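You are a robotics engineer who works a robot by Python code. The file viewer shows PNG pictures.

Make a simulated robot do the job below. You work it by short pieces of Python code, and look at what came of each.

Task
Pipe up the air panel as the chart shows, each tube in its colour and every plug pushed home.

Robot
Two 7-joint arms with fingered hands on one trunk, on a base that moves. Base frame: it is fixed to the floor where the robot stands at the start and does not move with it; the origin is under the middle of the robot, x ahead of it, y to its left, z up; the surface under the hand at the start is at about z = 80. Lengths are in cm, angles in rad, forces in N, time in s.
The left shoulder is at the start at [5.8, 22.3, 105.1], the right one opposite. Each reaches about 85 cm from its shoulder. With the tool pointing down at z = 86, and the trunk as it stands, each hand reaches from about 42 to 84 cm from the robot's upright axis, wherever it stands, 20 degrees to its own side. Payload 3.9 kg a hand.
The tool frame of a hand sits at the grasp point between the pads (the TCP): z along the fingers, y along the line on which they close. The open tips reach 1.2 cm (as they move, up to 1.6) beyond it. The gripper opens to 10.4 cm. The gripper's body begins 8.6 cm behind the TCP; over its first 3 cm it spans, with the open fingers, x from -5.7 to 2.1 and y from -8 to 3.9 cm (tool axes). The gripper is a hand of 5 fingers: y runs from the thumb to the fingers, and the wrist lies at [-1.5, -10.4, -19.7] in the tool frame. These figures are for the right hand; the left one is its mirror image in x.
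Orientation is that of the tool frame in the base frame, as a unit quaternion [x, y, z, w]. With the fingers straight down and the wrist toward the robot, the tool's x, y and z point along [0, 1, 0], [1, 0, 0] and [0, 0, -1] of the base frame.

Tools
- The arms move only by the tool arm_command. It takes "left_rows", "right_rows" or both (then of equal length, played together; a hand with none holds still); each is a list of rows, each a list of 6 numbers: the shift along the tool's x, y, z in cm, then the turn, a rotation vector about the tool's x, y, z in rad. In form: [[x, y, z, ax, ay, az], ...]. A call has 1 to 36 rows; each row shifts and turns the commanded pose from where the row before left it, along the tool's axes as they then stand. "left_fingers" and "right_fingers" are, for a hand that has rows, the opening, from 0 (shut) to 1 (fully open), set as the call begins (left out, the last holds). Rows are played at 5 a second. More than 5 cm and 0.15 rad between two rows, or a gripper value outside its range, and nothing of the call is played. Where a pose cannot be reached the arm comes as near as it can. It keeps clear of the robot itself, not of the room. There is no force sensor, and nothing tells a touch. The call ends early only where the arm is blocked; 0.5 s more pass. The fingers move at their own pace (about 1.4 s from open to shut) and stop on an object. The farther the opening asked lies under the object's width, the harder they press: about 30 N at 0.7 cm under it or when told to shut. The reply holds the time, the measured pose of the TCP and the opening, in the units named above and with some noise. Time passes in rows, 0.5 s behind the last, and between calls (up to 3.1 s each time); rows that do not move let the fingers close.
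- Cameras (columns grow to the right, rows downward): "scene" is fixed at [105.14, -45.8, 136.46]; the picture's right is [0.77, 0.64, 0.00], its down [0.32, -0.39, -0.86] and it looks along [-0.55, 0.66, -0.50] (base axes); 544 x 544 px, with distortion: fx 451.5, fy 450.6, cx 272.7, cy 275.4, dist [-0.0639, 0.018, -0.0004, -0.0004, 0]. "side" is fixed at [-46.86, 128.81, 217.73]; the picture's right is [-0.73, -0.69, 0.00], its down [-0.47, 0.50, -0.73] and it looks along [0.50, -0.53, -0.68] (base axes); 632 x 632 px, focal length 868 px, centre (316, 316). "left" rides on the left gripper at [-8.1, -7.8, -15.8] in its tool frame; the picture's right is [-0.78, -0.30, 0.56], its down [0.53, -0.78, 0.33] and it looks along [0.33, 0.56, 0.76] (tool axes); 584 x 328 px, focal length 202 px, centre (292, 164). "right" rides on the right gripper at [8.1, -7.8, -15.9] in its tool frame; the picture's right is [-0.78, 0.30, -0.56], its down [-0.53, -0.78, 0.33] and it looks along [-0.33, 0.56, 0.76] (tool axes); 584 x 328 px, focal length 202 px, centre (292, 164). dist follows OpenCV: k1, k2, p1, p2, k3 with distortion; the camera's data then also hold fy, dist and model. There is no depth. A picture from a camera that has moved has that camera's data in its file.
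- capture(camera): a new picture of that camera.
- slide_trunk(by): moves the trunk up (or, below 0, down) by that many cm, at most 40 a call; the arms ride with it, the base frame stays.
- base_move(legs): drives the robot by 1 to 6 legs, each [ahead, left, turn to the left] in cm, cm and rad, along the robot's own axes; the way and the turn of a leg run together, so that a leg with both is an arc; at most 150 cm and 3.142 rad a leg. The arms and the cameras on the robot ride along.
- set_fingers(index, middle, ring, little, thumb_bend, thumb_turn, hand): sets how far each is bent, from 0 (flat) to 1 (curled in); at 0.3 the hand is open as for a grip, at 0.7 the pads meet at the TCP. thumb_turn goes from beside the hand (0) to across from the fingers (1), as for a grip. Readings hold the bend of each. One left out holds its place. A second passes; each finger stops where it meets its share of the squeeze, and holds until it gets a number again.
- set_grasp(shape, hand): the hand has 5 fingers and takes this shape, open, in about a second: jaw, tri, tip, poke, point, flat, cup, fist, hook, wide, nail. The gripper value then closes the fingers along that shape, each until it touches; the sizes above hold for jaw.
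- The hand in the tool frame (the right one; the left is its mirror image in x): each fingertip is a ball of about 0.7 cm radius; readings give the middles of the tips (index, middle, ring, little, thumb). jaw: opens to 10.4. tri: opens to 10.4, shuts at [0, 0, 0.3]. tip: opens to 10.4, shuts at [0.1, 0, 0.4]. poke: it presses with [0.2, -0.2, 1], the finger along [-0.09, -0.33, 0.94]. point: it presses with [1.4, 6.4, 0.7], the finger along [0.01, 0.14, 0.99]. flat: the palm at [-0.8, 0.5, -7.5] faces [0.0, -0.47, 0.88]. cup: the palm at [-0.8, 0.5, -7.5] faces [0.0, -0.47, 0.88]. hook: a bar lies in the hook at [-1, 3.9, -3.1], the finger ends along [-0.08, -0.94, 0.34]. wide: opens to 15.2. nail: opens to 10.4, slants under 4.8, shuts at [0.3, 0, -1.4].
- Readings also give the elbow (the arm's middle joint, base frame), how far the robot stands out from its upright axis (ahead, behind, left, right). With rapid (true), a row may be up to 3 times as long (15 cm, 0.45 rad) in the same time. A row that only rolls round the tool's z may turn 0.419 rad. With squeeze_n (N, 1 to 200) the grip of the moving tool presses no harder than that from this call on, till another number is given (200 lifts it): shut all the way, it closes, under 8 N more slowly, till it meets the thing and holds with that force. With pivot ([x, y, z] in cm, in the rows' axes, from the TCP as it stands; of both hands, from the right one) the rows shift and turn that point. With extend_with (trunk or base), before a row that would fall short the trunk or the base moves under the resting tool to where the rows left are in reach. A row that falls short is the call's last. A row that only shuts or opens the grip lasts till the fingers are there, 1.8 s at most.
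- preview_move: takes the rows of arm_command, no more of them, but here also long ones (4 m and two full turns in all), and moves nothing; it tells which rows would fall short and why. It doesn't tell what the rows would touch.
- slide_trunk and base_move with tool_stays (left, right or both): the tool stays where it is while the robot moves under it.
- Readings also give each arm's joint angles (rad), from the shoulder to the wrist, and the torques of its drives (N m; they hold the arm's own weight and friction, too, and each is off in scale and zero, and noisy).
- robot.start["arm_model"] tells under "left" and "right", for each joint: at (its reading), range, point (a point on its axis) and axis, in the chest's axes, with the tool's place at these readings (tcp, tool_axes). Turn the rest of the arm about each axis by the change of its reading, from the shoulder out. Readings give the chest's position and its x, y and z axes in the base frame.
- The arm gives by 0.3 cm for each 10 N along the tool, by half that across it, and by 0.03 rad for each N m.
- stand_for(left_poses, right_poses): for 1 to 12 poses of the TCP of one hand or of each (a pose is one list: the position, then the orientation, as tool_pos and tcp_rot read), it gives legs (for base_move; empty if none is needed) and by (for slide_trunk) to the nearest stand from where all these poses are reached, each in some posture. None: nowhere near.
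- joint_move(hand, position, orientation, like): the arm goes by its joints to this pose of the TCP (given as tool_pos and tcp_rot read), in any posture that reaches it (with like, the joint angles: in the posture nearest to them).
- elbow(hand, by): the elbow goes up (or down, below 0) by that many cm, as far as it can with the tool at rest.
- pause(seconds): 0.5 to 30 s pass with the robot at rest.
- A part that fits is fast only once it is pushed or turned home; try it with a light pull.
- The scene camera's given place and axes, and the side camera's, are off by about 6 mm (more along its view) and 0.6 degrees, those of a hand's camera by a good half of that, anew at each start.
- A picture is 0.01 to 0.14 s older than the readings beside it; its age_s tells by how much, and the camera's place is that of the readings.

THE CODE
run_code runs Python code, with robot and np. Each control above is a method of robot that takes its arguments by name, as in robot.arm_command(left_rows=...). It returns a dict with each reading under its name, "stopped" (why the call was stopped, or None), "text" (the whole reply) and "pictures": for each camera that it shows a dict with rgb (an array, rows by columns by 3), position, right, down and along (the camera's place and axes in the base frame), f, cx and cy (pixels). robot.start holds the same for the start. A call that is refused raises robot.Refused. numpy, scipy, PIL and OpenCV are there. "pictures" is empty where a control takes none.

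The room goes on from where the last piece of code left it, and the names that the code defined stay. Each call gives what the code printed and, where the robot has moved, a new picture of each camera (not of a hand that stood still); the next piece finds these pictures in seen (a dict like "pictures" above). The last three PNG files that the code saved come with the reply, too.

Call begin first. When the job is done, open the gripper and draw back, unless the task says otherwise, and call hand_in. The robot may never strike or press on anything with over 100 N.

Request:
begin()

```text
The code runs in /workdir/runs/start0.
t: 0.0
left_tool_pos: [41.58, 42.12, 105.49]
left_tcp_rot: [0.708, 0.707, -0.002, 0.0]
left_width: 10.37
left_shape: jaw
left_bend: [0.3, 0.3, 0.3, 0.3, 0.3, 0.97]
left_fingertips: [[-0.6, 5.75, 0.37], [1.08, 5.94, 0.37], [2.75, 6.05, 0.03], [4.23, 5.66, -1.91], [-0.09, -5.94, 0.19]]
left_joint angles: [1.187, 1.258, -0.117, 1.953, 1.389, -1.925, 0.428]
left_joint torques: [8.25, 6.57, 4.8, -0.26, -0.3, 0.7, -0.02]
left_elbow: [16.01, 53.23, 101.44]
right_tool_pos: [43.49, 4.11, 109.71]
right_tcp_rot: [0.707, 0.707, -0.001, 0.0]
right_width: 10.37
right_shape: jaw
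right_bend: [0.3, 0.3, 0.3, 0.3, 0.3, 0.97]
right_fingertips: [[0.65, 5.86, 0.28], [-1.1, 5.91, 0.34], [-2.75, 5.86, 0.08], [-4.27, 5.68, -1.98], [0.02, -5.89, 0.24]]
right_joint angles: [2.154, 0.168, -1.208, 1.724, -1.758, 1.918, -1.658]
right_joint torques: [13.74, 1.65, 5.99, -2.37, -0.68, -0.04, 0.02]
right_elbow: [35.33, -25.96, 119.07]
trunk travel left (down, up): [-17.5, 21.6]
robot x, y, heading: [0.17, 0.35, 0.004]
stands out: [51.1, 42.4, 61.0, 31.8]
chest position: [1.95, 0.24, 105.61]
chest axes: [[0.9858, -0.0004, -0.1679], [0.0, 1.0, -0.0021], [0.1679, 0.0021, 0.9858]]
at 0 s; pictures: scene, right, left, side
```

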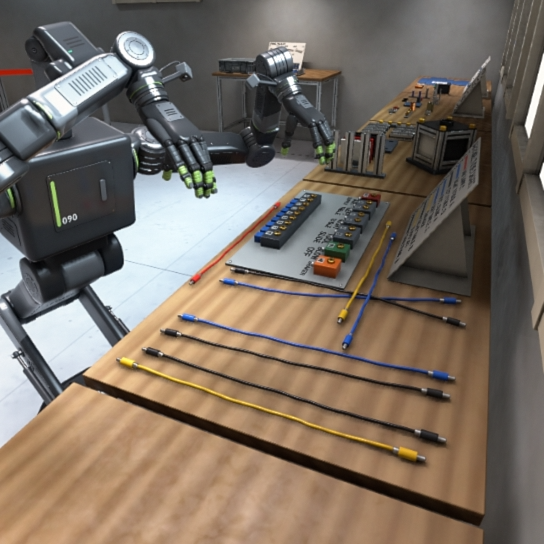

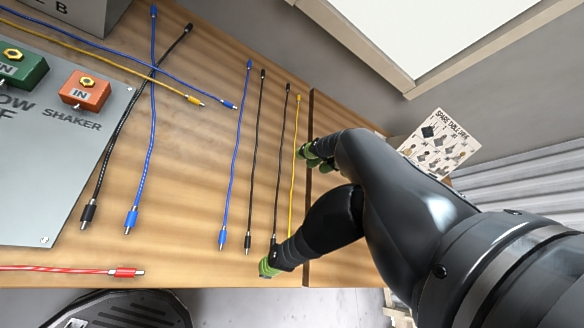

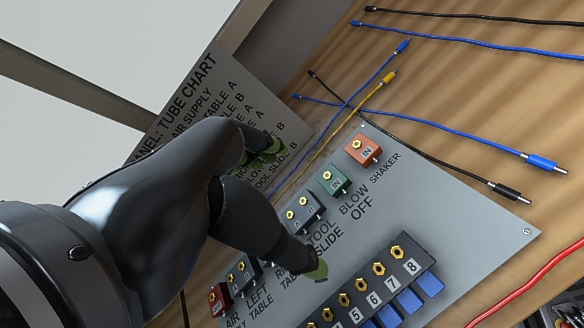

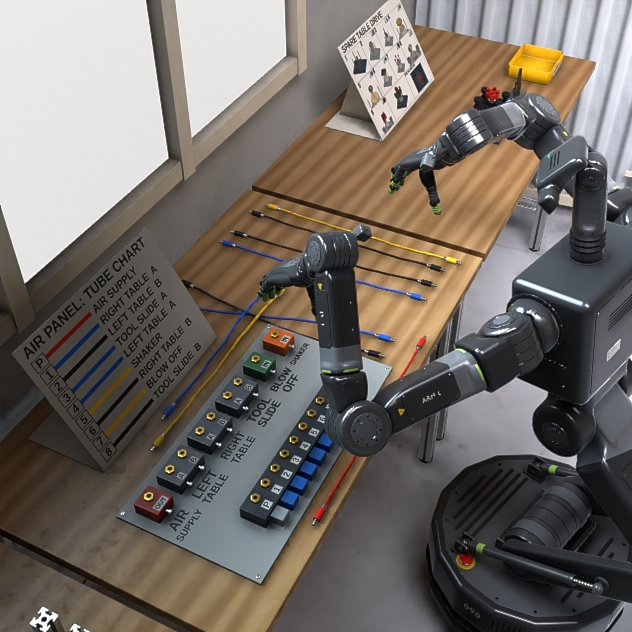

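```python
import os
from PIL import Image
print(os.getcwd())
s=robot.start
print(s.keys())
for k,v in s['pictures'].items():
    print(k,{a:(b if a!='rgb' else b.shape) for a,b in v.items()})
print(s['arm_model'])
def up(img,box,sc,name):
    im=Image.fromarray(img).crop(box); im=im.resize((int(im.width*sc),int(im.height*sc)),Image.LANCZOS); im.save(name)
up(s['pictures']['side']['rgb'],(0,220,230,480),4,'a.png')
up(s['pictures']['side']['rgb'],(100,300,440,600),3.5,'b.png')
up(s['pictures']['scene']['rgb'],(100,170,500,480),3,'c.png')
```

```text
/workdir/runs/start0
dict_keys(['stopped', 'text', 't', 'left_tool_pos', 'left_tcp_rot', 'left_width', 'left_shape', 'left_bend', 'left_fingertips', 'left_joint angles', 'left_joint torques', 'left_elbow', 'right_tool_pos', 'right_tcp_rot', 'right_width', 'right_shape', 'right_bend', 'right_fingertips', 'right_joint angles', 'right_joint torques', 'right_elbow', 'trunk travel left (down, up)', 'robot x, y, heading', 'stands out', 'chest position', 'chest axes', 'pictures', 'arm_model'])
scene {'position': array([105.14, -45.8 , 136.46]), 'right': array([0.7671, 0.6415, 0.    ]), 'down': array([ 0.3238, -0.3872, -0.8633]), 'along': array([-0.5538,  0.6622, -0.5047]), 'f': 451.5, 'cx': 272.7, 'cy': 275.4, 'fy': 450.6, 'dist': array([-0.0639,  0.018 , -0.0004, -0.0004,  0.    ]), 'model': 'radial', 'age_s': 0.116, 'rgb': (544, 544, 3)}
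right {'position': array([ 35.76,  12.36, 125.51]), 'right': array([ 0.2968, -0.776 ,  0.5566]), 'down': array([-0.7776, -0.5347, -0.3308]), 'along': array([ 0.5543, -0.3347, -0.762 ]), 'f': 201.8, 'cx': 292.0, 'cy': 164.0, 'age_s': 0.124, 'rgb': (328, 584, 3)}
left {'position': array([ 33.54,  33.99, 121.55]), 'right': array([-0.2962, -0.7764, -0.5562]), 'down': array([-0.7775,  0.5342, -0.3317]), 'along': array([ 0.5547,  0.3341, -0.762 ]), 'f': 201.8, 'cx': 292.0, 'cy': 164.0, 'age_s': 0.126, 'rgb': (328, 584, 3)}
side {'position': array([-46.86, 128.81, 217.73]), 'right': array([-0.7271, -0.6865,  0.    ]), 'down': array([-0.4677,  0.4953, -0.7321]), 'along': array([ 0.5026, -0.5323, -0.6812]), 'f': 868.2, 'cx': 316.0, 'cy': 316.0, 'age_s': 0.098, 'rgb': (632, 632, 3)}
{'left': {'at': [1.18682, 1.25873, -0.11764, 1.95372, 1.38893, -1.92492, 0.42673], 'range': [[-1.15192, 2.96706], [-0.40143, 2.56563], [-2.56563, 2.56563], [0.03491, 2.51327], [-2.86234, 2.86234], [-2.00713, 2.00713], [-3.00197, 3.00197]], 'point': [[3.84, 15.13, 0.08], [3.84, 22.08, 0.09], [6.63, 31.44, -1.02], [14.11, 53.2, -1.84], [18.22, 51.15, 6.91], [25.08, 43.12, 24.55], [29.08, 43.14, 20.78]], 'axis': [[0.0004, -1.0, -0.0021], [0.3733, -0.0018, 0.9277], [-0.2846, -0.952, 0.1127], [0.8331, -0.3037, -0.4623], [-0.3336, 0.3907, -0.8579], [-0.2833, -0.9096, -0.3041], [-0.7277, -0.0027, 0.6859]], 'slides': [False, False, False, False, False, False, False], 'tcp': [38.69, 41.69, 6.86], 'tool_axes': [[-0.0007, 1.0, 0.0031], [0.9857, 0.0002, 0.1683], [0.1683, 0.0032, -0.9857]]}, 'right': {'at': [2.15286, 0.16738, -1.20794, 1.72526, -1.75824, 1.91759, -1.65806], 'range': [[-1.15192, 2.96706], [-0.40143, 2.56563], [-2.56563, 2.56563], [0.03491, 2.51327], [-2.86234, 2.86234], [-2.00713, 2.00713], [-3.00197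, 3.00197]], 'point': [[3.85, -15.57, 0.01], [3.85, -22.53, 0.0], [11.94, -24.17, 5.33], [30.68, -26.17, 18.55], [30.43, -17.16, 22.61], [26.49, 2.08, 28.69], [30.49, 2.1, 24.92]], 'axis': [[0.0004, -1.0, -0.0021], [0.551, 0.0019, -0.8345], [0.8229, -0.1675, 0.5429], [-0.5643, -0.3517, 0.7469], [-0.1916, 0.9358, 0.2959], [-0.6838, 0.089, -0.7243], [0.7273, 0.0027, -0.6863]], 'slides': [False, False, False, False, False, False, False], 'tcp': [40.09, 3.65, 11.0], 'tool_axes': [[-0.0008, 1.0, 0.0031], [0.9858, 0.0002, 0.1678], [0.1678, 0.0032, -0.9858]]}}
at 0 s; pictures: a.png, b.png, c.png
```

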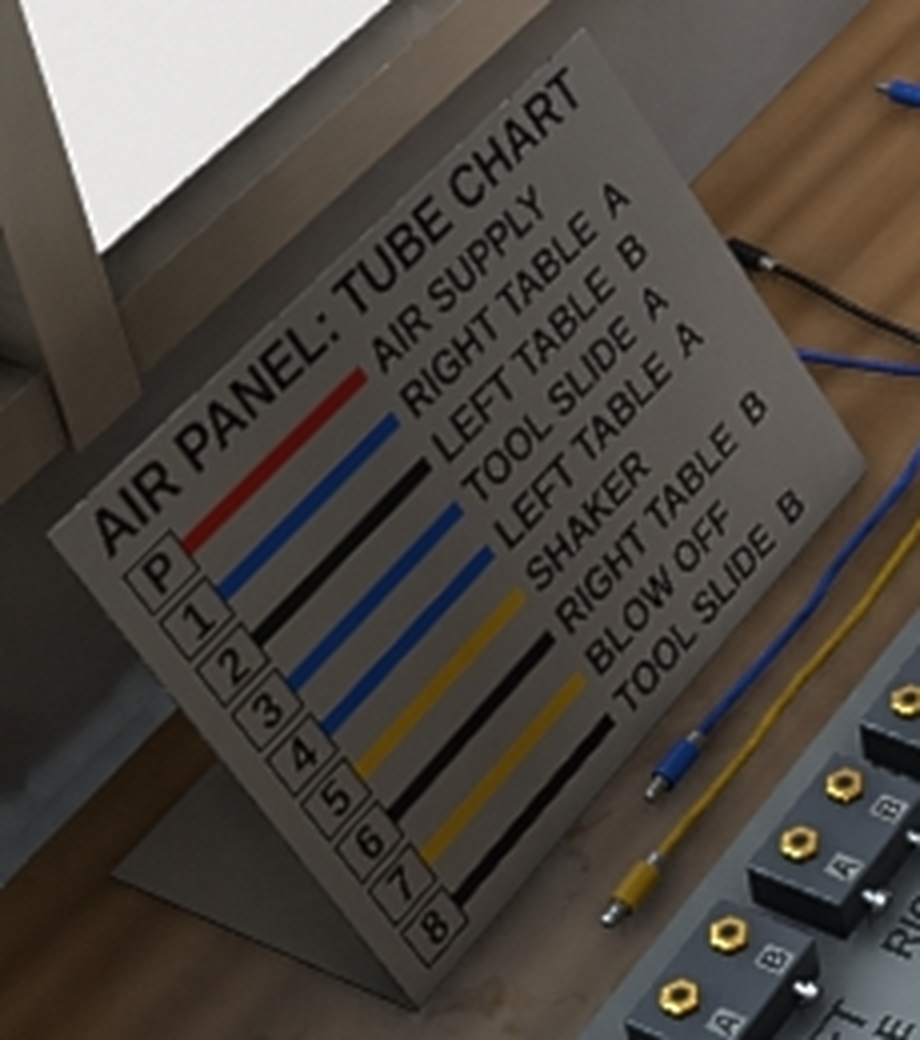

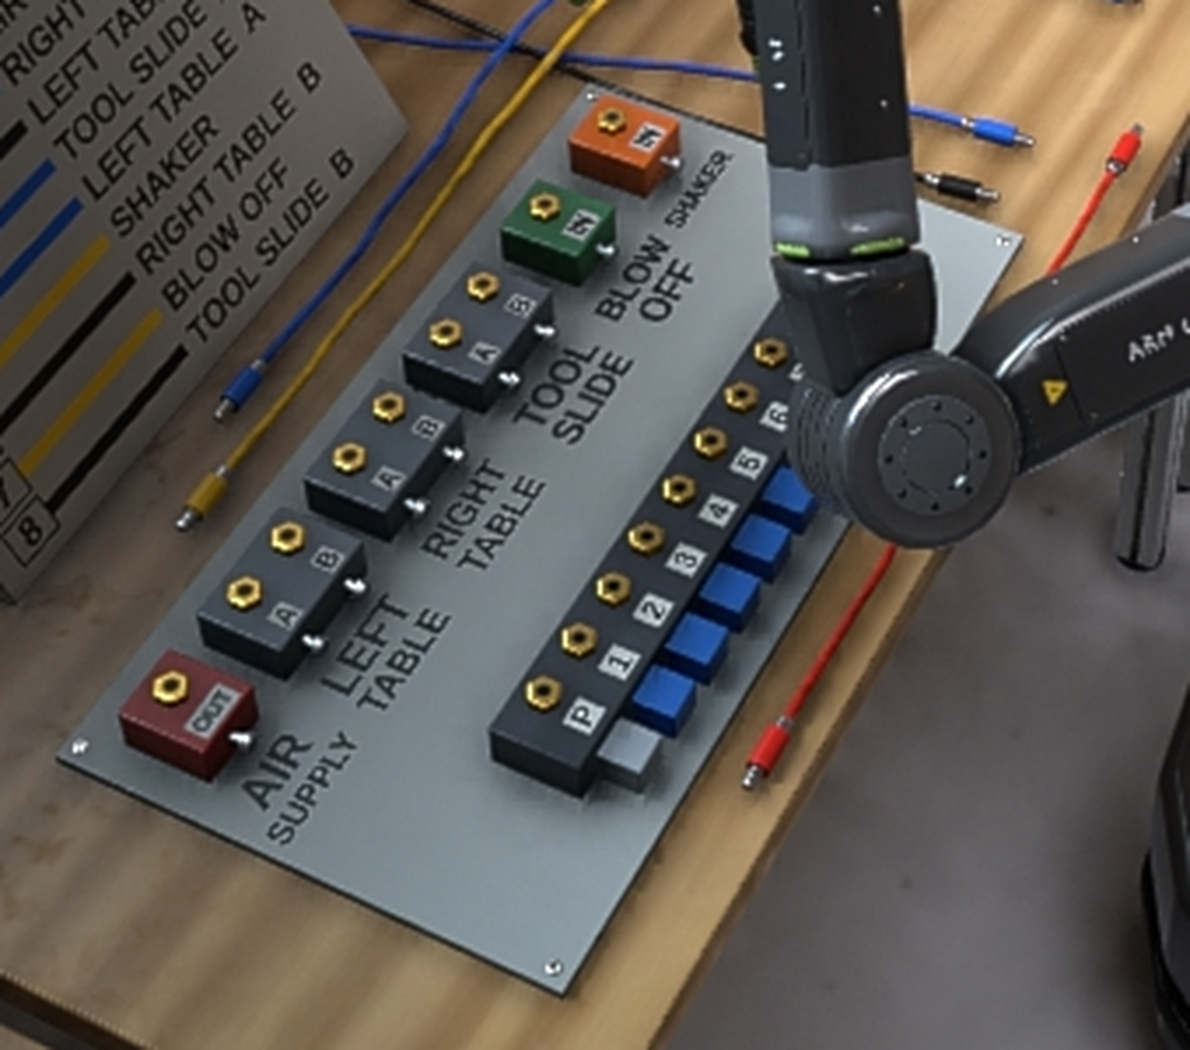

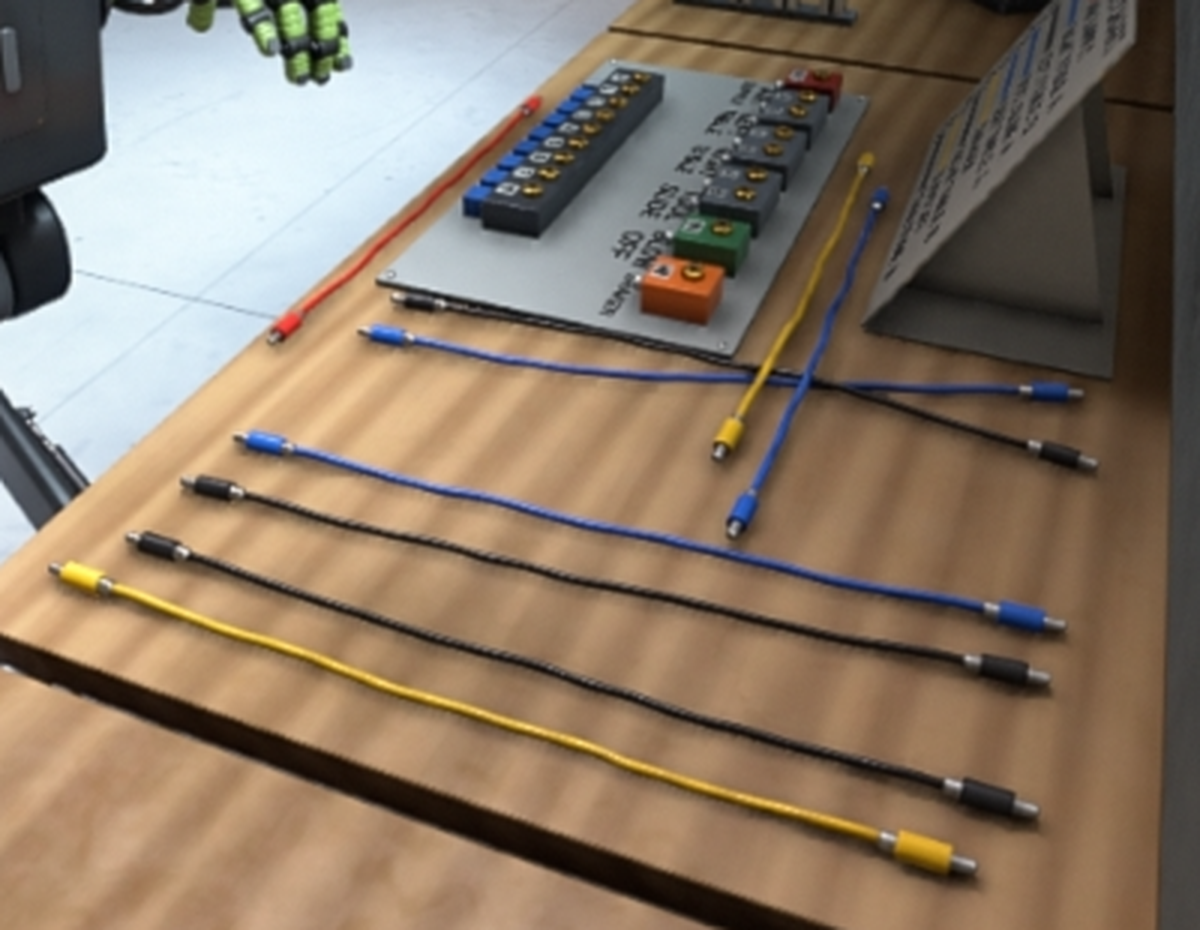

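```python
import time, cv2
from scipy.spatial.transform import Rotation as Rot
np.set_printoptions(precision=2,suppress=True,linewidth=160)
def camR(c):
    M=np.array([c['right'],c['down'],c['along']],float).T
    u,_,vt=np.linalg.svd(M); return u@vt
def proj(c,P):
    P=np.atleast_2d(np.array(P,float)); q=(P-c['position'])@camR(c)
    x=q[:,0]/q[:,2]; y=q[:,1]/q[:,2]
    if 'dist' in c:
        k1,k2,p1,p2,k3=c['dist']; r2=x*x+y*y; d=1+k1*r2+k2*r2*r2
        x,y=x*d+2*p1*x*y+p2*(r2+2*x*x), y*d+p1*(r2+2*y*y)+2*p2*x*y
    return np.c_[c['cx']+c['f']*x,c['cy']+c.get('fy',c['f'])*y]
def ray(c,uv):
    x=(uv[0]-c['cx'])/c['f']; y=(uv[1]-c['cy'])/c.get('fy',c['f'])
    if 'dist' in c:
        k1,k2,p1,p2,k3=c['dist']; x0,y0=x,y
        for i in range(10):
            r2=x*x+y*y; d=1+k1*r2+k2*r2*r2
            x,y=(x0-2*p1*x*y-p2*(r2+2*x*x))/d,(y0-p1*(r2+2*y*y)-2*p2*x*y)/d
    d=camR(c)@np.array([x,y,1.]); return d/np.linalg.norm(d)
def onz(c,uv,z):
    d=ray(c,uv); return c['position']+d*(z-c['position'][2])/d[2]
def tri(obs):
    A=np.zeros((3,3));b=np.zeros(3)
    for c,uv in obs:
        d=ray(c,uv); M=np.eye(3)-np.outer(d,d); A+=M; b+=M@c['position']
    p=np.linalg.solve(A,b); return p,[np.round(proj(c,p)[0]-uv,1) for c,uv in obs]
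P0=s['pictures']
sd=lambda x,y:(100+x/3.5,300+y/3.5); sc=lambda x,y:(100+x/3,170+y/3)
print('shaker',tri([(P0['side'],sd(611,119)),(P0['scene'],sc(694,270)),(P0['right'],(87,81)),(P0['left'],(357,144))]))
print('blow',tri([(P0['side'],sd(544,205)),(P0['scene'],sc(722,229)),(P0['right'],(14,55)),(P0['left'],(327,175))]))
print('red tip',tri([(P0['side'],sd(1139,128)),(P0['scene'],sc(272,341)),(P0['right'],(145,272))]))
print('blue tip',tri([(P0['side'],sd(1033,141)),(P0['scene'],sc(358,331)),(P0['right'],(126,235)),(P0['left'],(568,171))]))
for n,p in dict(sup=(169,686),LA=(244,592),LB=(287,537),RA=(349,457),RB=(388,407),TA=(445,333),TB=(482,286),P=(542,691),v1=(578,639),v2=(612,588),v6=(740,397),v7=(770,352)).items():
    print(n,onz(P0['side'],sd(*p),83.5))
for p in [(50,568),(978,868),(127,538),(1040,812),(182,483),(1052,680),(235,438),(1066,627),(358,331),(1084,394),(392,297),(1098,466),(717,460),(868,153),(733,538),(882,188),(272,341),(538,97)]:
    print(p,onz(P0['scene'],sc(*p),80.6))
for p in [(862,325),(1112,377),(1125,168),(0,635),(1160,900),(1170,400),(610,30)]:
    print(p,onz(P0['scene'],sc(*p),80.))
up(P0['right']['rgb'],(0,0,330,300),3.5,'a.png')
```

```text
shaker (array([54.86, 35.35, 85.05]), [array([-3. , -3.1]), array([-2.1,  1.5]), array([-2.6,  0.7]), array([0.1, 1.2])])
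blow (array([52.51, 43.43, 84.85]), [array([-3.1, -2.8]), array([-1.4,  1.4]), array([-4.2, -0.3]), array([1.2, 1. ])])
red tip (array([32.37, 10.54, 81.28]), [array([-4.8, -1.7]), array([-2. ,  1.3]), array([-3.6,  5.5])])
blue tip (array([36.5 , 15.92, 81.46]), [array([-3.9, -2.6]), array([-1.9,  0.8]), array([-0.6,  3.4]), array([-2.4,  3.4])])
sup [41.14 80.95 83.5 ]
LA [43.02 74.27 83.5 ]
LB [44.21 70.22 83.5 ]
RA [46.03 64.1  83.5 ]
RB [47.2  60.11 83.5 ]
TA [49.04 53.99 83.5 ]
TB [50.22 49.92 83.5 ]
P [26.53 67.59 83.5 ]
v1 [27.55 63.94 83.5 ]
v2 [28.63 60.31 83.5 ]
v6 [32.96 45.62 83.5 ]
v7 [34.07 41.9  83.5 ]
(50, 568) [ 41.46 -15.19  80.6 ]
(978, 868) [95.18  0.97 80.6 ]
(127, 538) [ 42.73 -10.27  80.6 ]
(1040, 812) [96.24  6.15 80.6 ]
(182, 483) [40.78 -4.32 80.6 ]
(1052, 680) [93.19 15.53 80.6 ]
(235, 438) [39.45  1.43 80.6 ]
(1066, 627) [92.2  20.27 80.6 ]
(358, 331) [35.5  17.44 80.6 ]
(1084, 394) [83.94 45.86 80.6 ]
(392, 297) [33.7  23.16 80.6 ]
(1098, 466) [87.98 37.47 80.6 ]
(717, 460) [67.1  21.16 80.6 ]
(868, 153) [50.13 76.51 80.6 ]
(733, 538) [72.47 14.7  80.6 ]
(882, 188) [55.23 69.56 80.6 ]
(272, 341) [31.37 11.96 80.6 ]
(538, 97) [13.95 66.76 80.6 ]
(862, 325) [65.75 45.27 80.  ]
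(1112, 377) [84.55 50.64 80.  ]
(1125, 168) [71.82 91.82 80.  ]
(0, 635) [ 43.71 -20.28  80.  ]
(1160, 900) [102.76   5.27  80.  ]
(1170, 400) [89.13 50.26 80.  ]
(610, 30) [ 4.95 92.64 80.  ]
at 0 s; pictures: a.png
```

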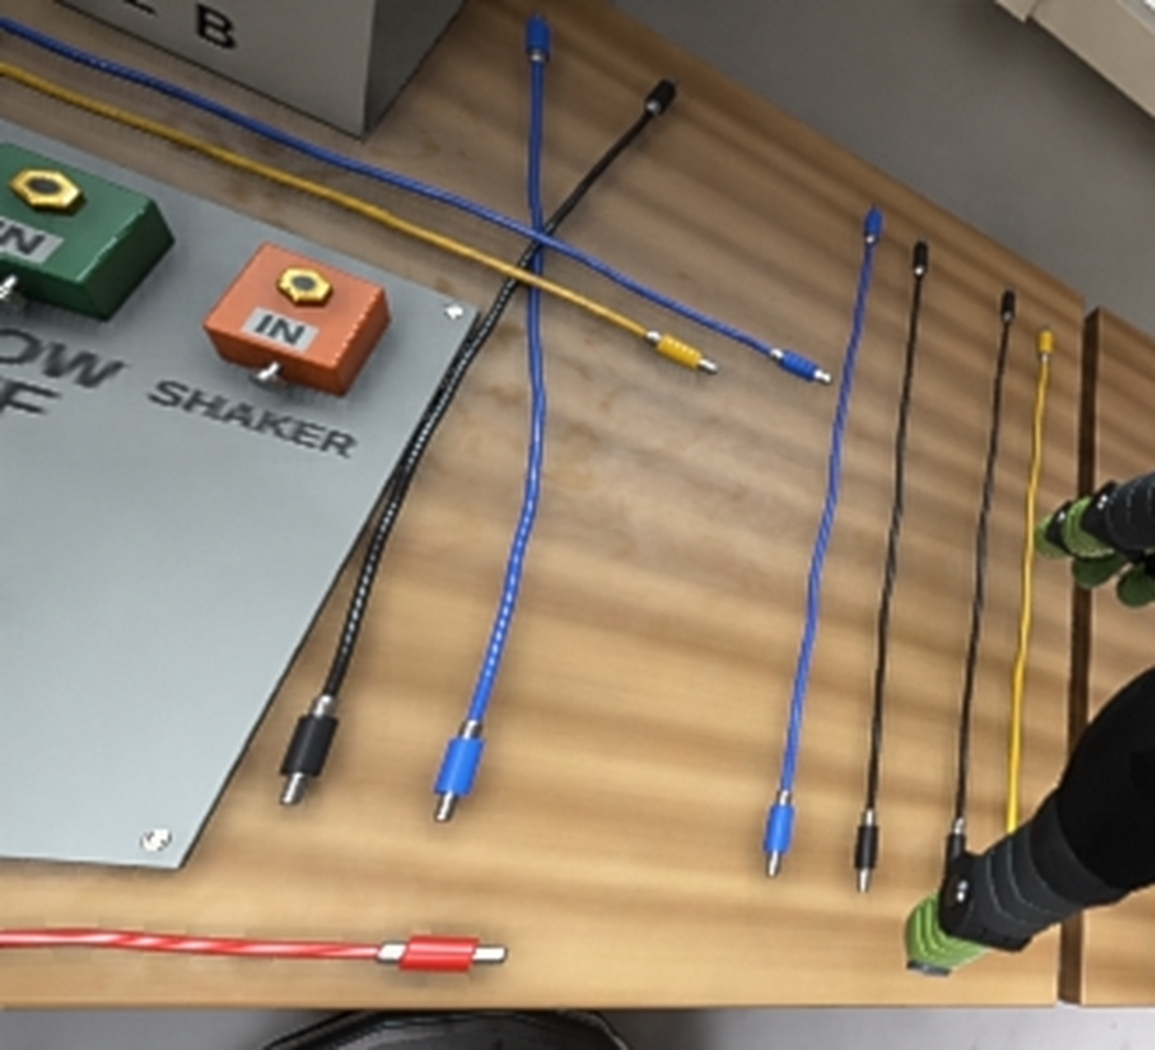

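```python
LAST={'r':robot.start}
def note(r):
    LAST['r']=r
    if r.get('stopped'): print('STOPPED:',r['stopped'])
    return r
def pose(h,r=None):
    r=r or LAST['r']; return np.array(r[h+'_tool_pos'],float),Rot.from_quat(r[h+'_tcp_rot']).as_matrix()
def rows_between(p0,R0,p1,R1,step=3.0,astep=0.12,n=None):
    rv=Rot.from_matrix(R0.T@R1).as_rotvec()
    if n is None: n=max(1,int(np.ceil(max(np.linalg.norm(p1-p0)/step,np.linalg.norm(rv)/astep))))
    rows=[];R=R0.copy()
    for i in range(n):
        rows.append(list(R.T@(p1-p0)/n)+list(rv/n)); R=R@Rot.from_rotvec(rv/n).as_matrix()
    return [[float(x) for x in r] for r in rows]
def show(r=None,h=None):
    r=r or LAST['r']
    for hh in ([h] if h else ['left','right']):
        print(hh,r[hh+'_tool_pos'],r[hh+'_tcp_rot'],'w',r[hh+'_width'],'q',r[hh+'_joint angles'],'el',r[hh+'_elbow'])
    print('t',r['t'],'base',r['robot x, y, heading'],'chest',r['chest position'])
ims=[]
for sh in ['tip','tri','nail']:
    r=note(robot.set_grasp(shape=sh,hand='right'))
    r=note(robot.arm_command(right_rows=[[0]*6]*3,right_fingers=0.13))
    print(sh,r['right_width'],r['right_bend'],r['right_fingertips'])
    a=r['pictures']; print(a.keys())
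    c=robot.capture(camera='scene')['pictures']['scene']; d=robot.capture(camera='side')['pictures']['side']
    e=robot.capture(camera='right')['pictures']['right']
    ims.append(np.hstack([cv2.resize(c['rgb'][70:220,110:260],(450,450),interpolation=cv2.INTER_CUBIC),cv2.resize(d['rgb'][100:230,370:500],(450,450),interpolation=cv2.INTER_CUBIC),cv2.resize(e['rgb'][80:305,220:445],(450,450),interpolation=cv2.INTER_CUBIC)]))
Image.fromarray(np.vstack(ims)).save('a.png')
print(r['text'])
```

```text
tip 1.43 [0.65, 0.93, 0.95, 0.96, 0.65, 1.0] [[0.13, 1.34, 0.45], [-0.95, -0.44, -4.67], [-2.47, -0.72, -5.53], [-3.57, -0.75, -6.19], [-0.04, -1.56, 0.29]]
dict_keys([])
tri 1.51 [0.65, 0.65, 0.95, 0.96, 0.64, 1.0] [[0.94, 1.41, 0.34], [-0.87, 1.39, 0.36], [-2.47, -0.72, -5.53], [-3.57, -0.75, -6.19], [-0.06, -1.57, 0.21]]
dict_keys([])
nail 1.38 [0.73, 0.93, 0.95, 0.96, 0.5, 1.0] [[0.34, 1.33, -1.35], [-0.94, -0.44, -4.63], [-2.47, -0.72, -5.53], [-3.57, -0.75, -6.19], [0.27, -1.49, -1.56]]
dict_keys([])
t: 10.6
left_tool_pos: [41.4, 41.96, 105.66]
left_tcp_rot: [0.708, 0.707, -0.002, 0.0]
left_width: 10.37
left_shape: jaw
left_bend: [0.3, 0.3, 0.3, 0.3, 0.3, 0.97]
left_fingertips: [[-0.6, 5.75, 0.37], [1.08, 5.94, 0.37], [2.75, 6.05, 0.03], [4.23, 5.66, -1.91], [-0.09, -5.94, 0.19]]
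left_joint angles: [1.189, 1.258, -0.119, 1.953, 1.391, -1.927, 0.428]
left_joint torques: [8.28, 6.69, 4.88, -0.25, -0.3, 0.65, -0.03]
left_elbow: [16.01, 53.23, 101.44]
right_tool_pos: [43.35, 4.06, 109.84]
right_tcp_rot: [0.707, 0.707, -0.001, 0.0]
right_width: 1.38
right_shape: nail
right_bend: [0.73, 0.93, 0.95, 0.96, 0.5, 1.0]
right_fingertips: [[0.34, 1.33, -1.35], [-0.94, -0.44, -4.63], [-2.47, -0.72, -5.53], [-3.57, -0.75, -6.19], [0.27, -1.49, -1.56]]
right_joint angles: [2.155, 0.169, -1.206, 1.728, -1.754, 1.922, -1.656]
right_joint torques: [13.66, 1.63, 5.96, -2.45, -0.63, -0.05, 0.01]
right_elbow: [35.52, -26.41, 118.91]
right joints allow a turn about the tool's z of: [1.396, -1.222]
trunk travel left (down, up): [-17.5, 21.6]
robot x, y, heading: [0.17, 0.35, 0.004]
stands out: [49.2, 42.4, 61.0, 31.8]
chest position: [1.94, 0.24, 105.61]
chest axes: [[0.9858, -0.0004, -0.1679], [0.0, 1.0, -0.0021], [0.1679, 0.0021, 0.9858]]
at 11 s; pictures: scene, right, side, a.png
```

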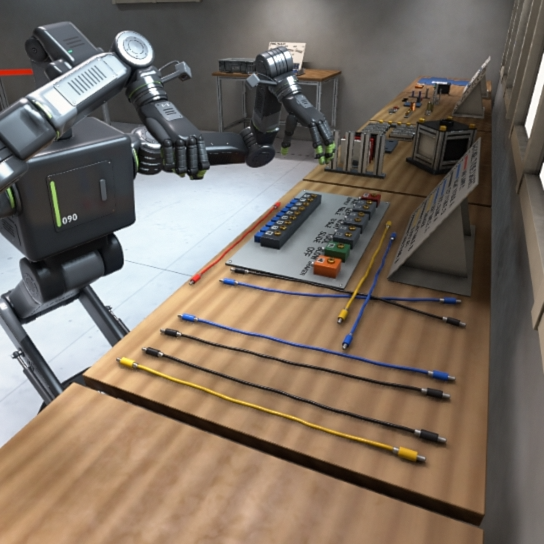

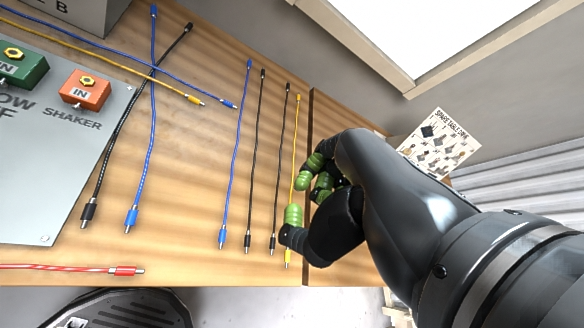

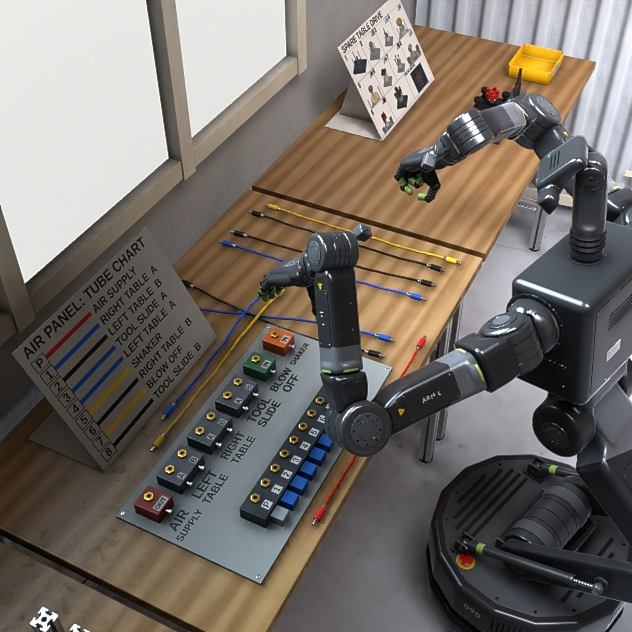

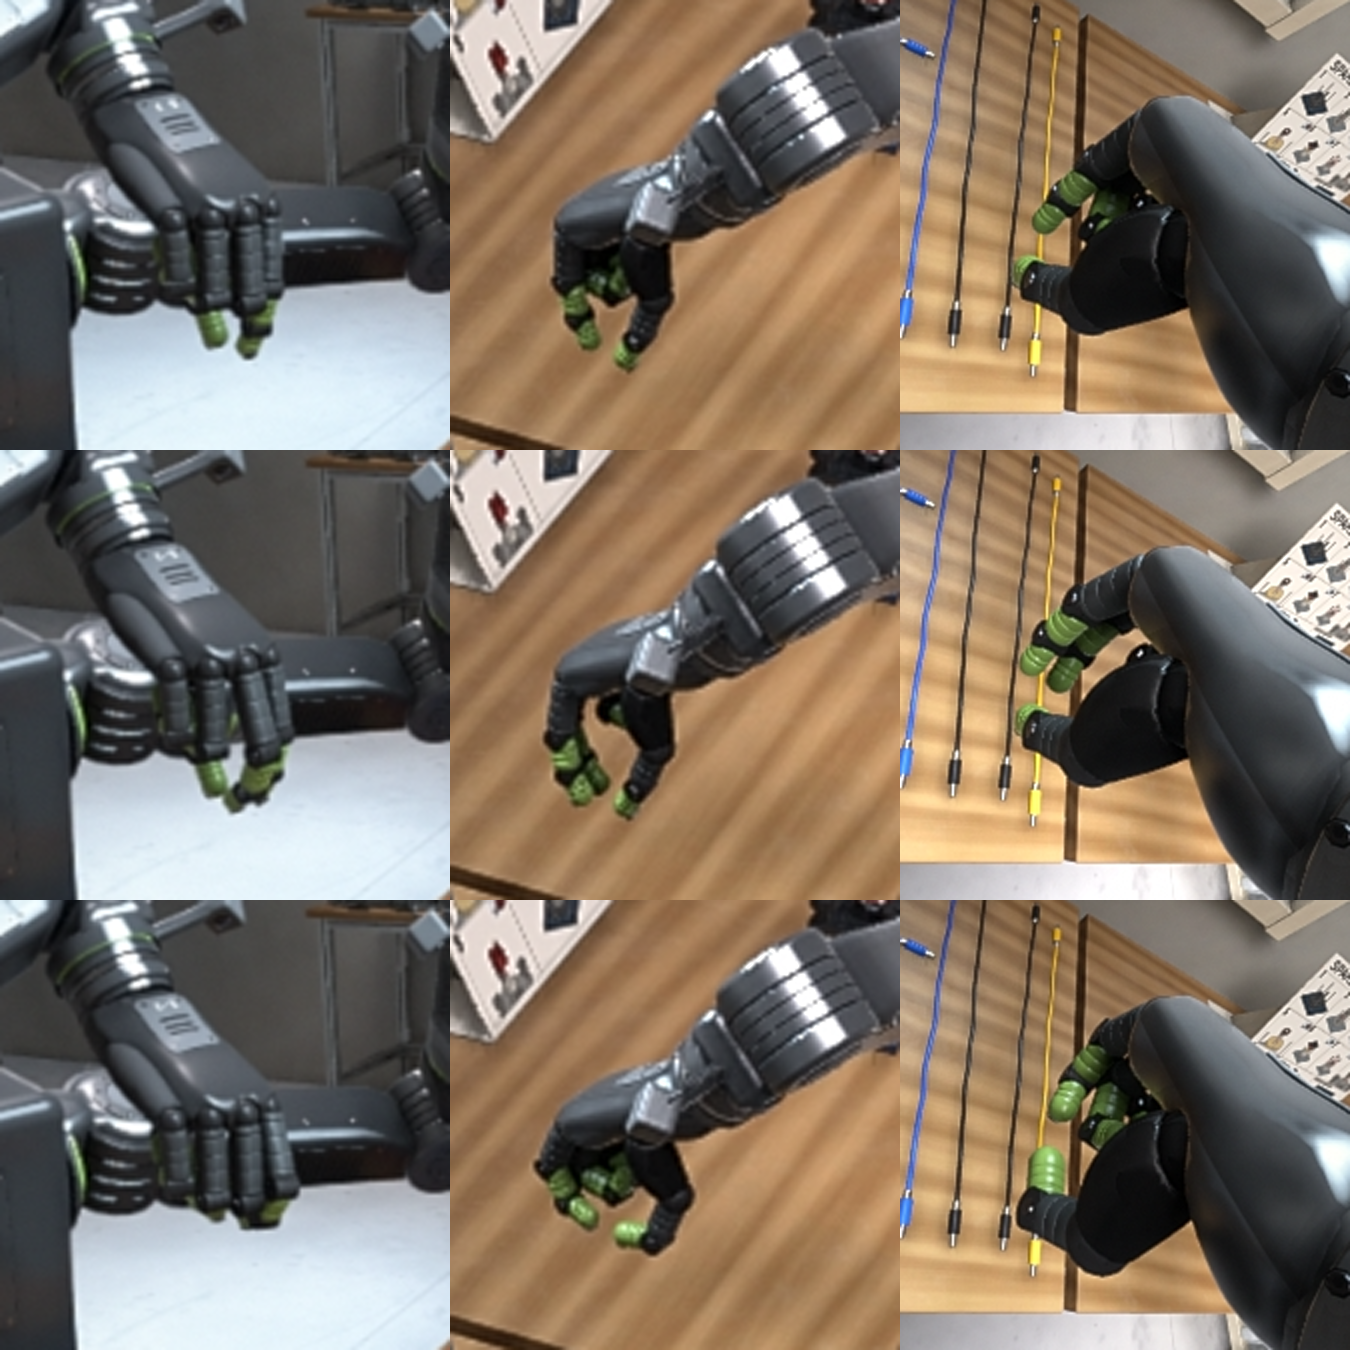

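```python
AM=robot.start['arm_model']
def chest(r=None):
    r=r or LAST['r']; M=np.array(r['chest axes'],float).T; u,_,vt=np.linalg.svd(M)
    return np.array(r['chest position'],float),u@vt
class Arm:
    def __init__(s,h):
        m=AM[h]; s.h=h; s.at=np.array(m['at']); s.rng=np.array(m['range']); s.pt=np.array(m['point']); s.ax=np.array(m['axis']); s.ax/=np.linalg.norm(s.ax,axis=1)[:,None]
        s.tcp=np.array(m['tcp']); M=np.array(m['tool_axes']).T; u,_,vt=np.linalg.svd(M); s.R0=u@vt
        s.K=[np.array([[0,-a[2],a[1]],[a[2],0,-a[0]],[-a[1],a[0],0]]) for a in s.ax]; s.K2=[k@k for k in s.K]
    def fk(s,q,full=False):
        R=np.eye(3);t=np.zeros(3);pts=[];axs=[]
        for i in range(7):
            pts.append(R@s.pt[i]+t);axs.append(R@s.ax[i])
            a=q[i]-s.at[i]; Ri=np.eye(3)+np.sin(a)*s.K[i]+(1-np.cos(a))*s.K2[i]
            t=t+R@(s.pt[i]-Ri@s.pt[i]); R=R@Ri
        p=R@s.tcp+t
        return (p,R@s.R0,np.array(pts),np.array(axs)) if full else (p,R@s.R0)
    def ik(s,p,R,q0,it=60,marg=0.05):
        q=np.array(q0,float)
        for k in range(it):
            pp,RR,pts,axs=s.fk(q,True)
            e=np.r_[(p-pp)/20,Rot.from_matrix(R@RR.T).as_rotvec()]
            if np.linalg.norm(e)<1e-3: return q,True
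            J=np.vstack([np.cross(axs,pp-pts).T/20,axs.T])
            free=np.ones(7,bool)
            for _ in range(3):
                Jf=J*free; dq=Jf.T@np.linalg.solve(Jf@Jf.T+1e-3*np.eye(6),e)
                bad=((q+dq<s.rng[:,0]+marg)&(dq<0))|((q+dq>s.rng[:,1]-marg)&(dq>0))
                bad&=free&((q<s.rng[:,0]+marg+1e-6)|(q>s.rng[:,1]-marg-1e-6))
                if not bad.any():break
                free&=~bad
            m=np.abs(dq).max()
            if m>0.4:dq*=0.4/m
            q=np.clip(q+dq,s.rng[:,0]+marg,s.rng[:,1]-marg)
        return q,False
ARM={h:Arm(h) for h in ['left','right']}
r=LAST['r']; cp,cR=chest()
for h in ARM:
    p,R=ARM[h].fk(r[h+'_joint angles']); print(cR@p+cp,r[h+'_tool_pos'])
c=robot.capture(camera='right'); print(c.keys()); print(c['text'])
L=[]
for i in range(8):
    r=note(robot.pause(seconds=0.5)); c=robot.capture(camera='right')['pictures']['right']
    print(r['right_tool_pos'],r['right_tcp_rot'],r['right_joint angles'],r['right_joint torques'],c['position'],c['along'].round(4).tolist())
```

```text
[ 41.2   41.89 105.79] [41.4, 41.96, 105.66]
[ 43.17   3.78 109.79] [43.35, 4.06, 109.84]
dict_keys(['stopped', 'text', 'taken', 'pictures'])
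taken
[43.35, 4.06, 109.84] [0.707, 0.707, -0.001, 0.0] [2.155, 0.169, -1.206, 1.728, -1.754, 1.922, -1.656] [13.63, 1.57, 5.91, -2.43, -0.64, -0.03, 0.02] [ 35.48  12.37 125.56] [0.5537, -0.3366, -0.7616]
[43.35, 4.06, 109.84] [0.707, 0.707, -0.001, 0.0] [2.155, 0.169, -1.206, 1.728, -1.754, 1.922, -1.656] [13.7, 1.52, 5.97, -2.44, -0.64, -0.05, 0.01] [ 35.48  12.37 125.56] [0.5537, -0.3366, -0.7616]
[43.35, 4.06, 109.84] [0.707, 0.707, -0.001, 0.0] [2.155, 0.169, -1.206, 1.728, -1.754, 1.922, -1.656] [13.66, 1.56, 5.96, -2.49, -0.63, -0.05, 0.01] [ 35.48  12.37 125.56] [0.5536, -0.3366, -0.7616]
[43.35, 4.06, 109.84] [0.707, 0.707, -0.001, 0.0] [2.155, 0.169, -1.206, 1.728, -1.754, 1.922, -1.656] [13.66, 1.63, 6.01, -2.45, -0.63, -0.06, 0.0] [ 35.48  12.37 125.56] [0.5536, -0.3367, -0.7616]
[43.35, 4.06, 109.84] [0.707, 0.707, -0.001, 0.0] [2.155, 0.169, -1.206, 1.728, -1.754, 1.922, -1.656] [13.58, 1.54, 6.02, -2.46, -0.64, -0.05, 0.01] [ 35.48  12.37 125.56] [0.5536, -0.3366, -0.7616]
[43.35, 4.06, 109.84] [0.707, 0.707, -0.001, 0.0] [2.155, 0.169, -1.206, 1.728, -1.754, 1.922, -1.656] [13.62, 1.49, 5.92, -2.39, -0.64, -0.05, 0.01] [ 35.48  12.37 125.56] [0.5536, -0.3366, -0.7616]
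[43.35, 4.06, 109.84] [0.707, 0.707, -0.001, 0.0] [2.155, 0.169, -1.206, 1.728, -1.754, 1.922, -1.656] [13.51, 1.65, 5.89, -2.49, -0.63, -0.06, 0.02] [ 35.48  12.37 125.56] [0.5536, -0.3367, -0.7616]
[43.35, 4.06, 109.84] [0.707, 0.707, -0.001, 0.0] [2.155, 0.169, -1.206, 1.728, -1.754, 1.922, -1.656] [13.66, 1.52, 5.88, -2.46, -0.64, -0.03, 0.01] [ 35.48  12.37 125.56] [0.5536, -0.3367, -0.7616]
at 15 s; pictures: scene, side
```

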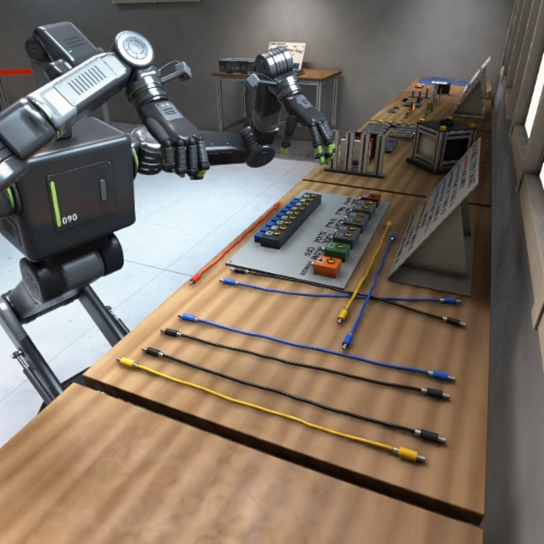

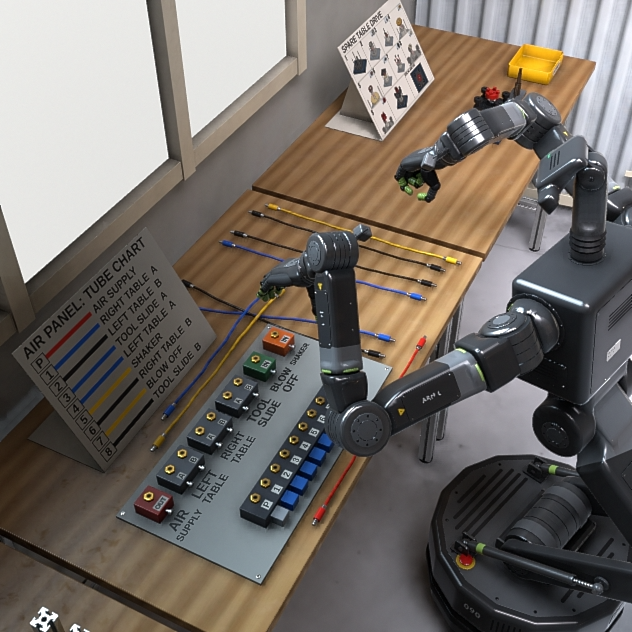

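```python
note(robot.set_grasp(shape='tip',hand='right')); note(robot.set_grasp(shape='tip',hand='left'))
r=note(robot.base_move(legs=[[0,0,0.282],[-3,0,0],[0,32,0]])); show(r); print(r['stands out'])
```

```text
left [16.13, 82.15, 105.61] [0.6, 0.8, -0.002, 0.0] w 9.77 q [1.185, 1.26, -0.117, 1.953, 1.391, -1.925, 0.428] el [-11.38, 85.35, 101.34]
right [28.72, 46.04, 109.77] [0.6, 0.8, -0.002, 0.001] w 9.5 q [2.155, 0.168, -1.206, 1.726, -1.754, 1.922, -1.658] el [29.21, 14.98, 119.3]
t 20.8 base [-11.61, 29.83, 0.286] chest [-10.06, 30.77, 105.8]
[49.7, 42.4, 61.0, 31.8]
at 21 s; pictures: scene, right, left, side
```

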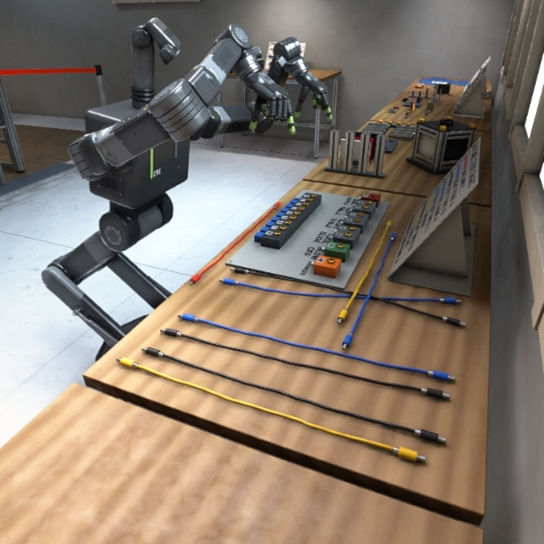

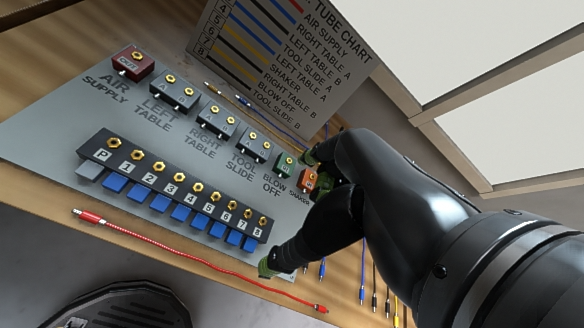

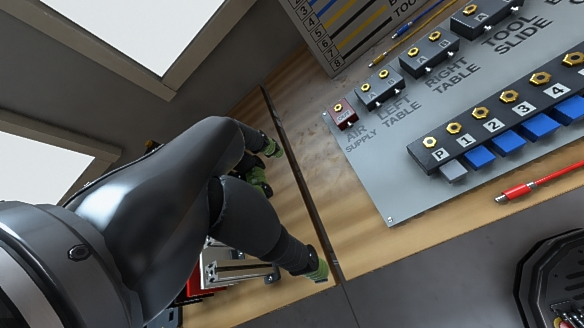

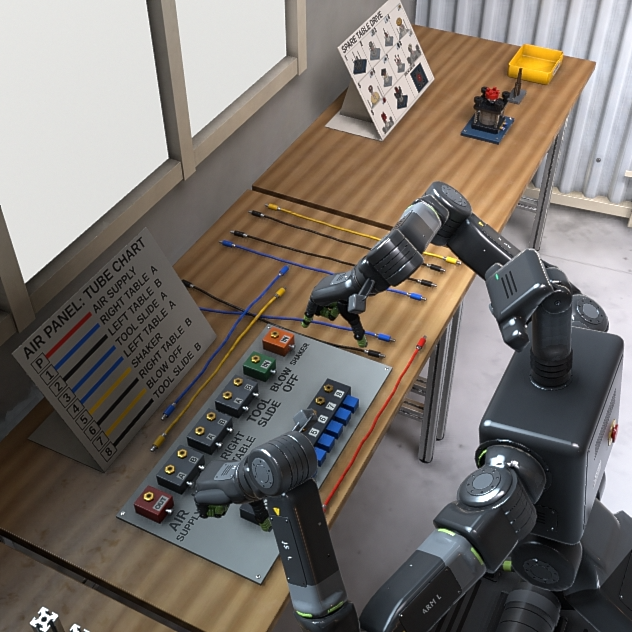

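```python
TH=0.286
RT=Rot.from_euler('z',TH).as_matrix()   # table->base
def Rz(d): return Rot.from_euler('z',d,degrees=True).as_matrix()
def Ry(d): return Rot.from_euler('y',d,degrees=True).as_matrix()
def Rx(d): return Rot.from_euler('x',d,degrees=True).as_matrix()
RD=np.array([[0,1,0],[1,0,0],[0,0,-1.]]).T
def tp(h,r=None):
    p,R=pose(h,r); return RT.T@p,RT.T@R
def tcam(c):
    d=dict(c)
    for k in ['position','right','down','along']: d[k]=RT.T@np.array(c[k],float)
    return d
def cap(n):
    c=tcam(robot.capture(camera=n)['pictures'][n]); c['name']=n
    if n in ARM: c['tool']=tp(n); c['tips']=np.array(LAST['r'][n+'_fingertips']); c['q']=LAST['r'][n+'_joint angles']
    return c
CMD={h:tp(h) for h in ARM}
def sync(h=None):
    for hh in ([h] if h else ARM): CMD[hh]=tp(hh)
def perr(h):
    p,R=tp(h); return p-CMD[h][0],np.degrees(Rot.from_matrix(R@CMD[h][1].T).as_rotvec())
def path(h,wps,step=3.0,astep=0.12,fingers=None,hold=0,verbose=True,**kw):
    p0,R0=CMD[h]; rows=[]; 
    for p,R in wps:
        p=np.array(p,float); R=R0 if R is None else R
        rows+=rows_between(p0,R0,p,R,step,astep); p0,R0=p,R
    rows+=[[0.]*6]*hold
    for i in range(0,len(rows),36):
        a={h+'_rows':rows[i:i+36]}; a.update(kw)
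        if fingers is not None and i==0: a[h+'_fingers']=fingers
        r=note(robot.arm_command(**a))
        if r['stopped']:
            print(r['text'][:600]); sync(h); return False
    CMD[h]=(p0,R0); e,a=perr(h)
    if verbose or np.linalg.norm(e)>0.5: print(h,'at',tp(h)[0],'err',e,a,'w',r[h+'_width'],'q',np.round(r[h+'_joint angles'],2))
    return np.linalg.norm(e)<1.0
def go(h,p,R=None,**kw): return path(h,[(p,R)],**kw)
def preview(h,wps):
    p0,R0=CMD[h]; rows=[]
    for p,R in wps:
        p=np.array(p,float); R=R0 if R is None else R
        rows+=rows_between(p0,R0,p,R,n=1); p0,R0=p,R
    r=robot.preview_move(**{h+'_rows':rows}); return r
print(CMD)
print(preview('right',[([48,30,96],RD)]))
go('right',[48,30,97],RD)
V=[cap('right')]
up(V[-1]['rgb'],(0,0,400,328),3,'a.png')
```

```text
{'left': (array([ 38.65,  74.26, 105.61]), array([[ 0.,  1., -0.],
       [ 1., -0., -0.],
       [-0., -0., -1.]])), 'right': (array([ 40.54,  36.07, 109.77]), array([[ 0.,  1., -0.],
       [ 1., -0., -0.],
       [-0., -0., -1.]]))}
{'stopped': None, 'text': 'every row is in reach\nright fingertips at the last pose, as now bent (base frame): [[42.8, 43.8, 95.6], [37.5, 41.3, 100.7], [37.6, 39.7, 101.5], [37.8, 38.6, 102.2], [31.8, 40.6, 95.8]]', 'every row is in reach': '', 'right fingertips at the last pose, as now bent (base frame)': [[42.8, 43.8, 95.6], [37.5, 41.3, 100.7], [37.6, 39.7, 101.5], [37.8, 38.6, 102.2], [31.8, 40.6, 95.8]], 'pictures': {}}
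right at [48.   29.91 96.99] err [-0.   -0.09 -0.01] [-0.14  0.18 -0.13] w 9.5 q [ 2.03  0.41 -1.54  1.86 -1.91  1.56 -1.7 ]
at 25 s; pictures: scene, right, side, a.png
```

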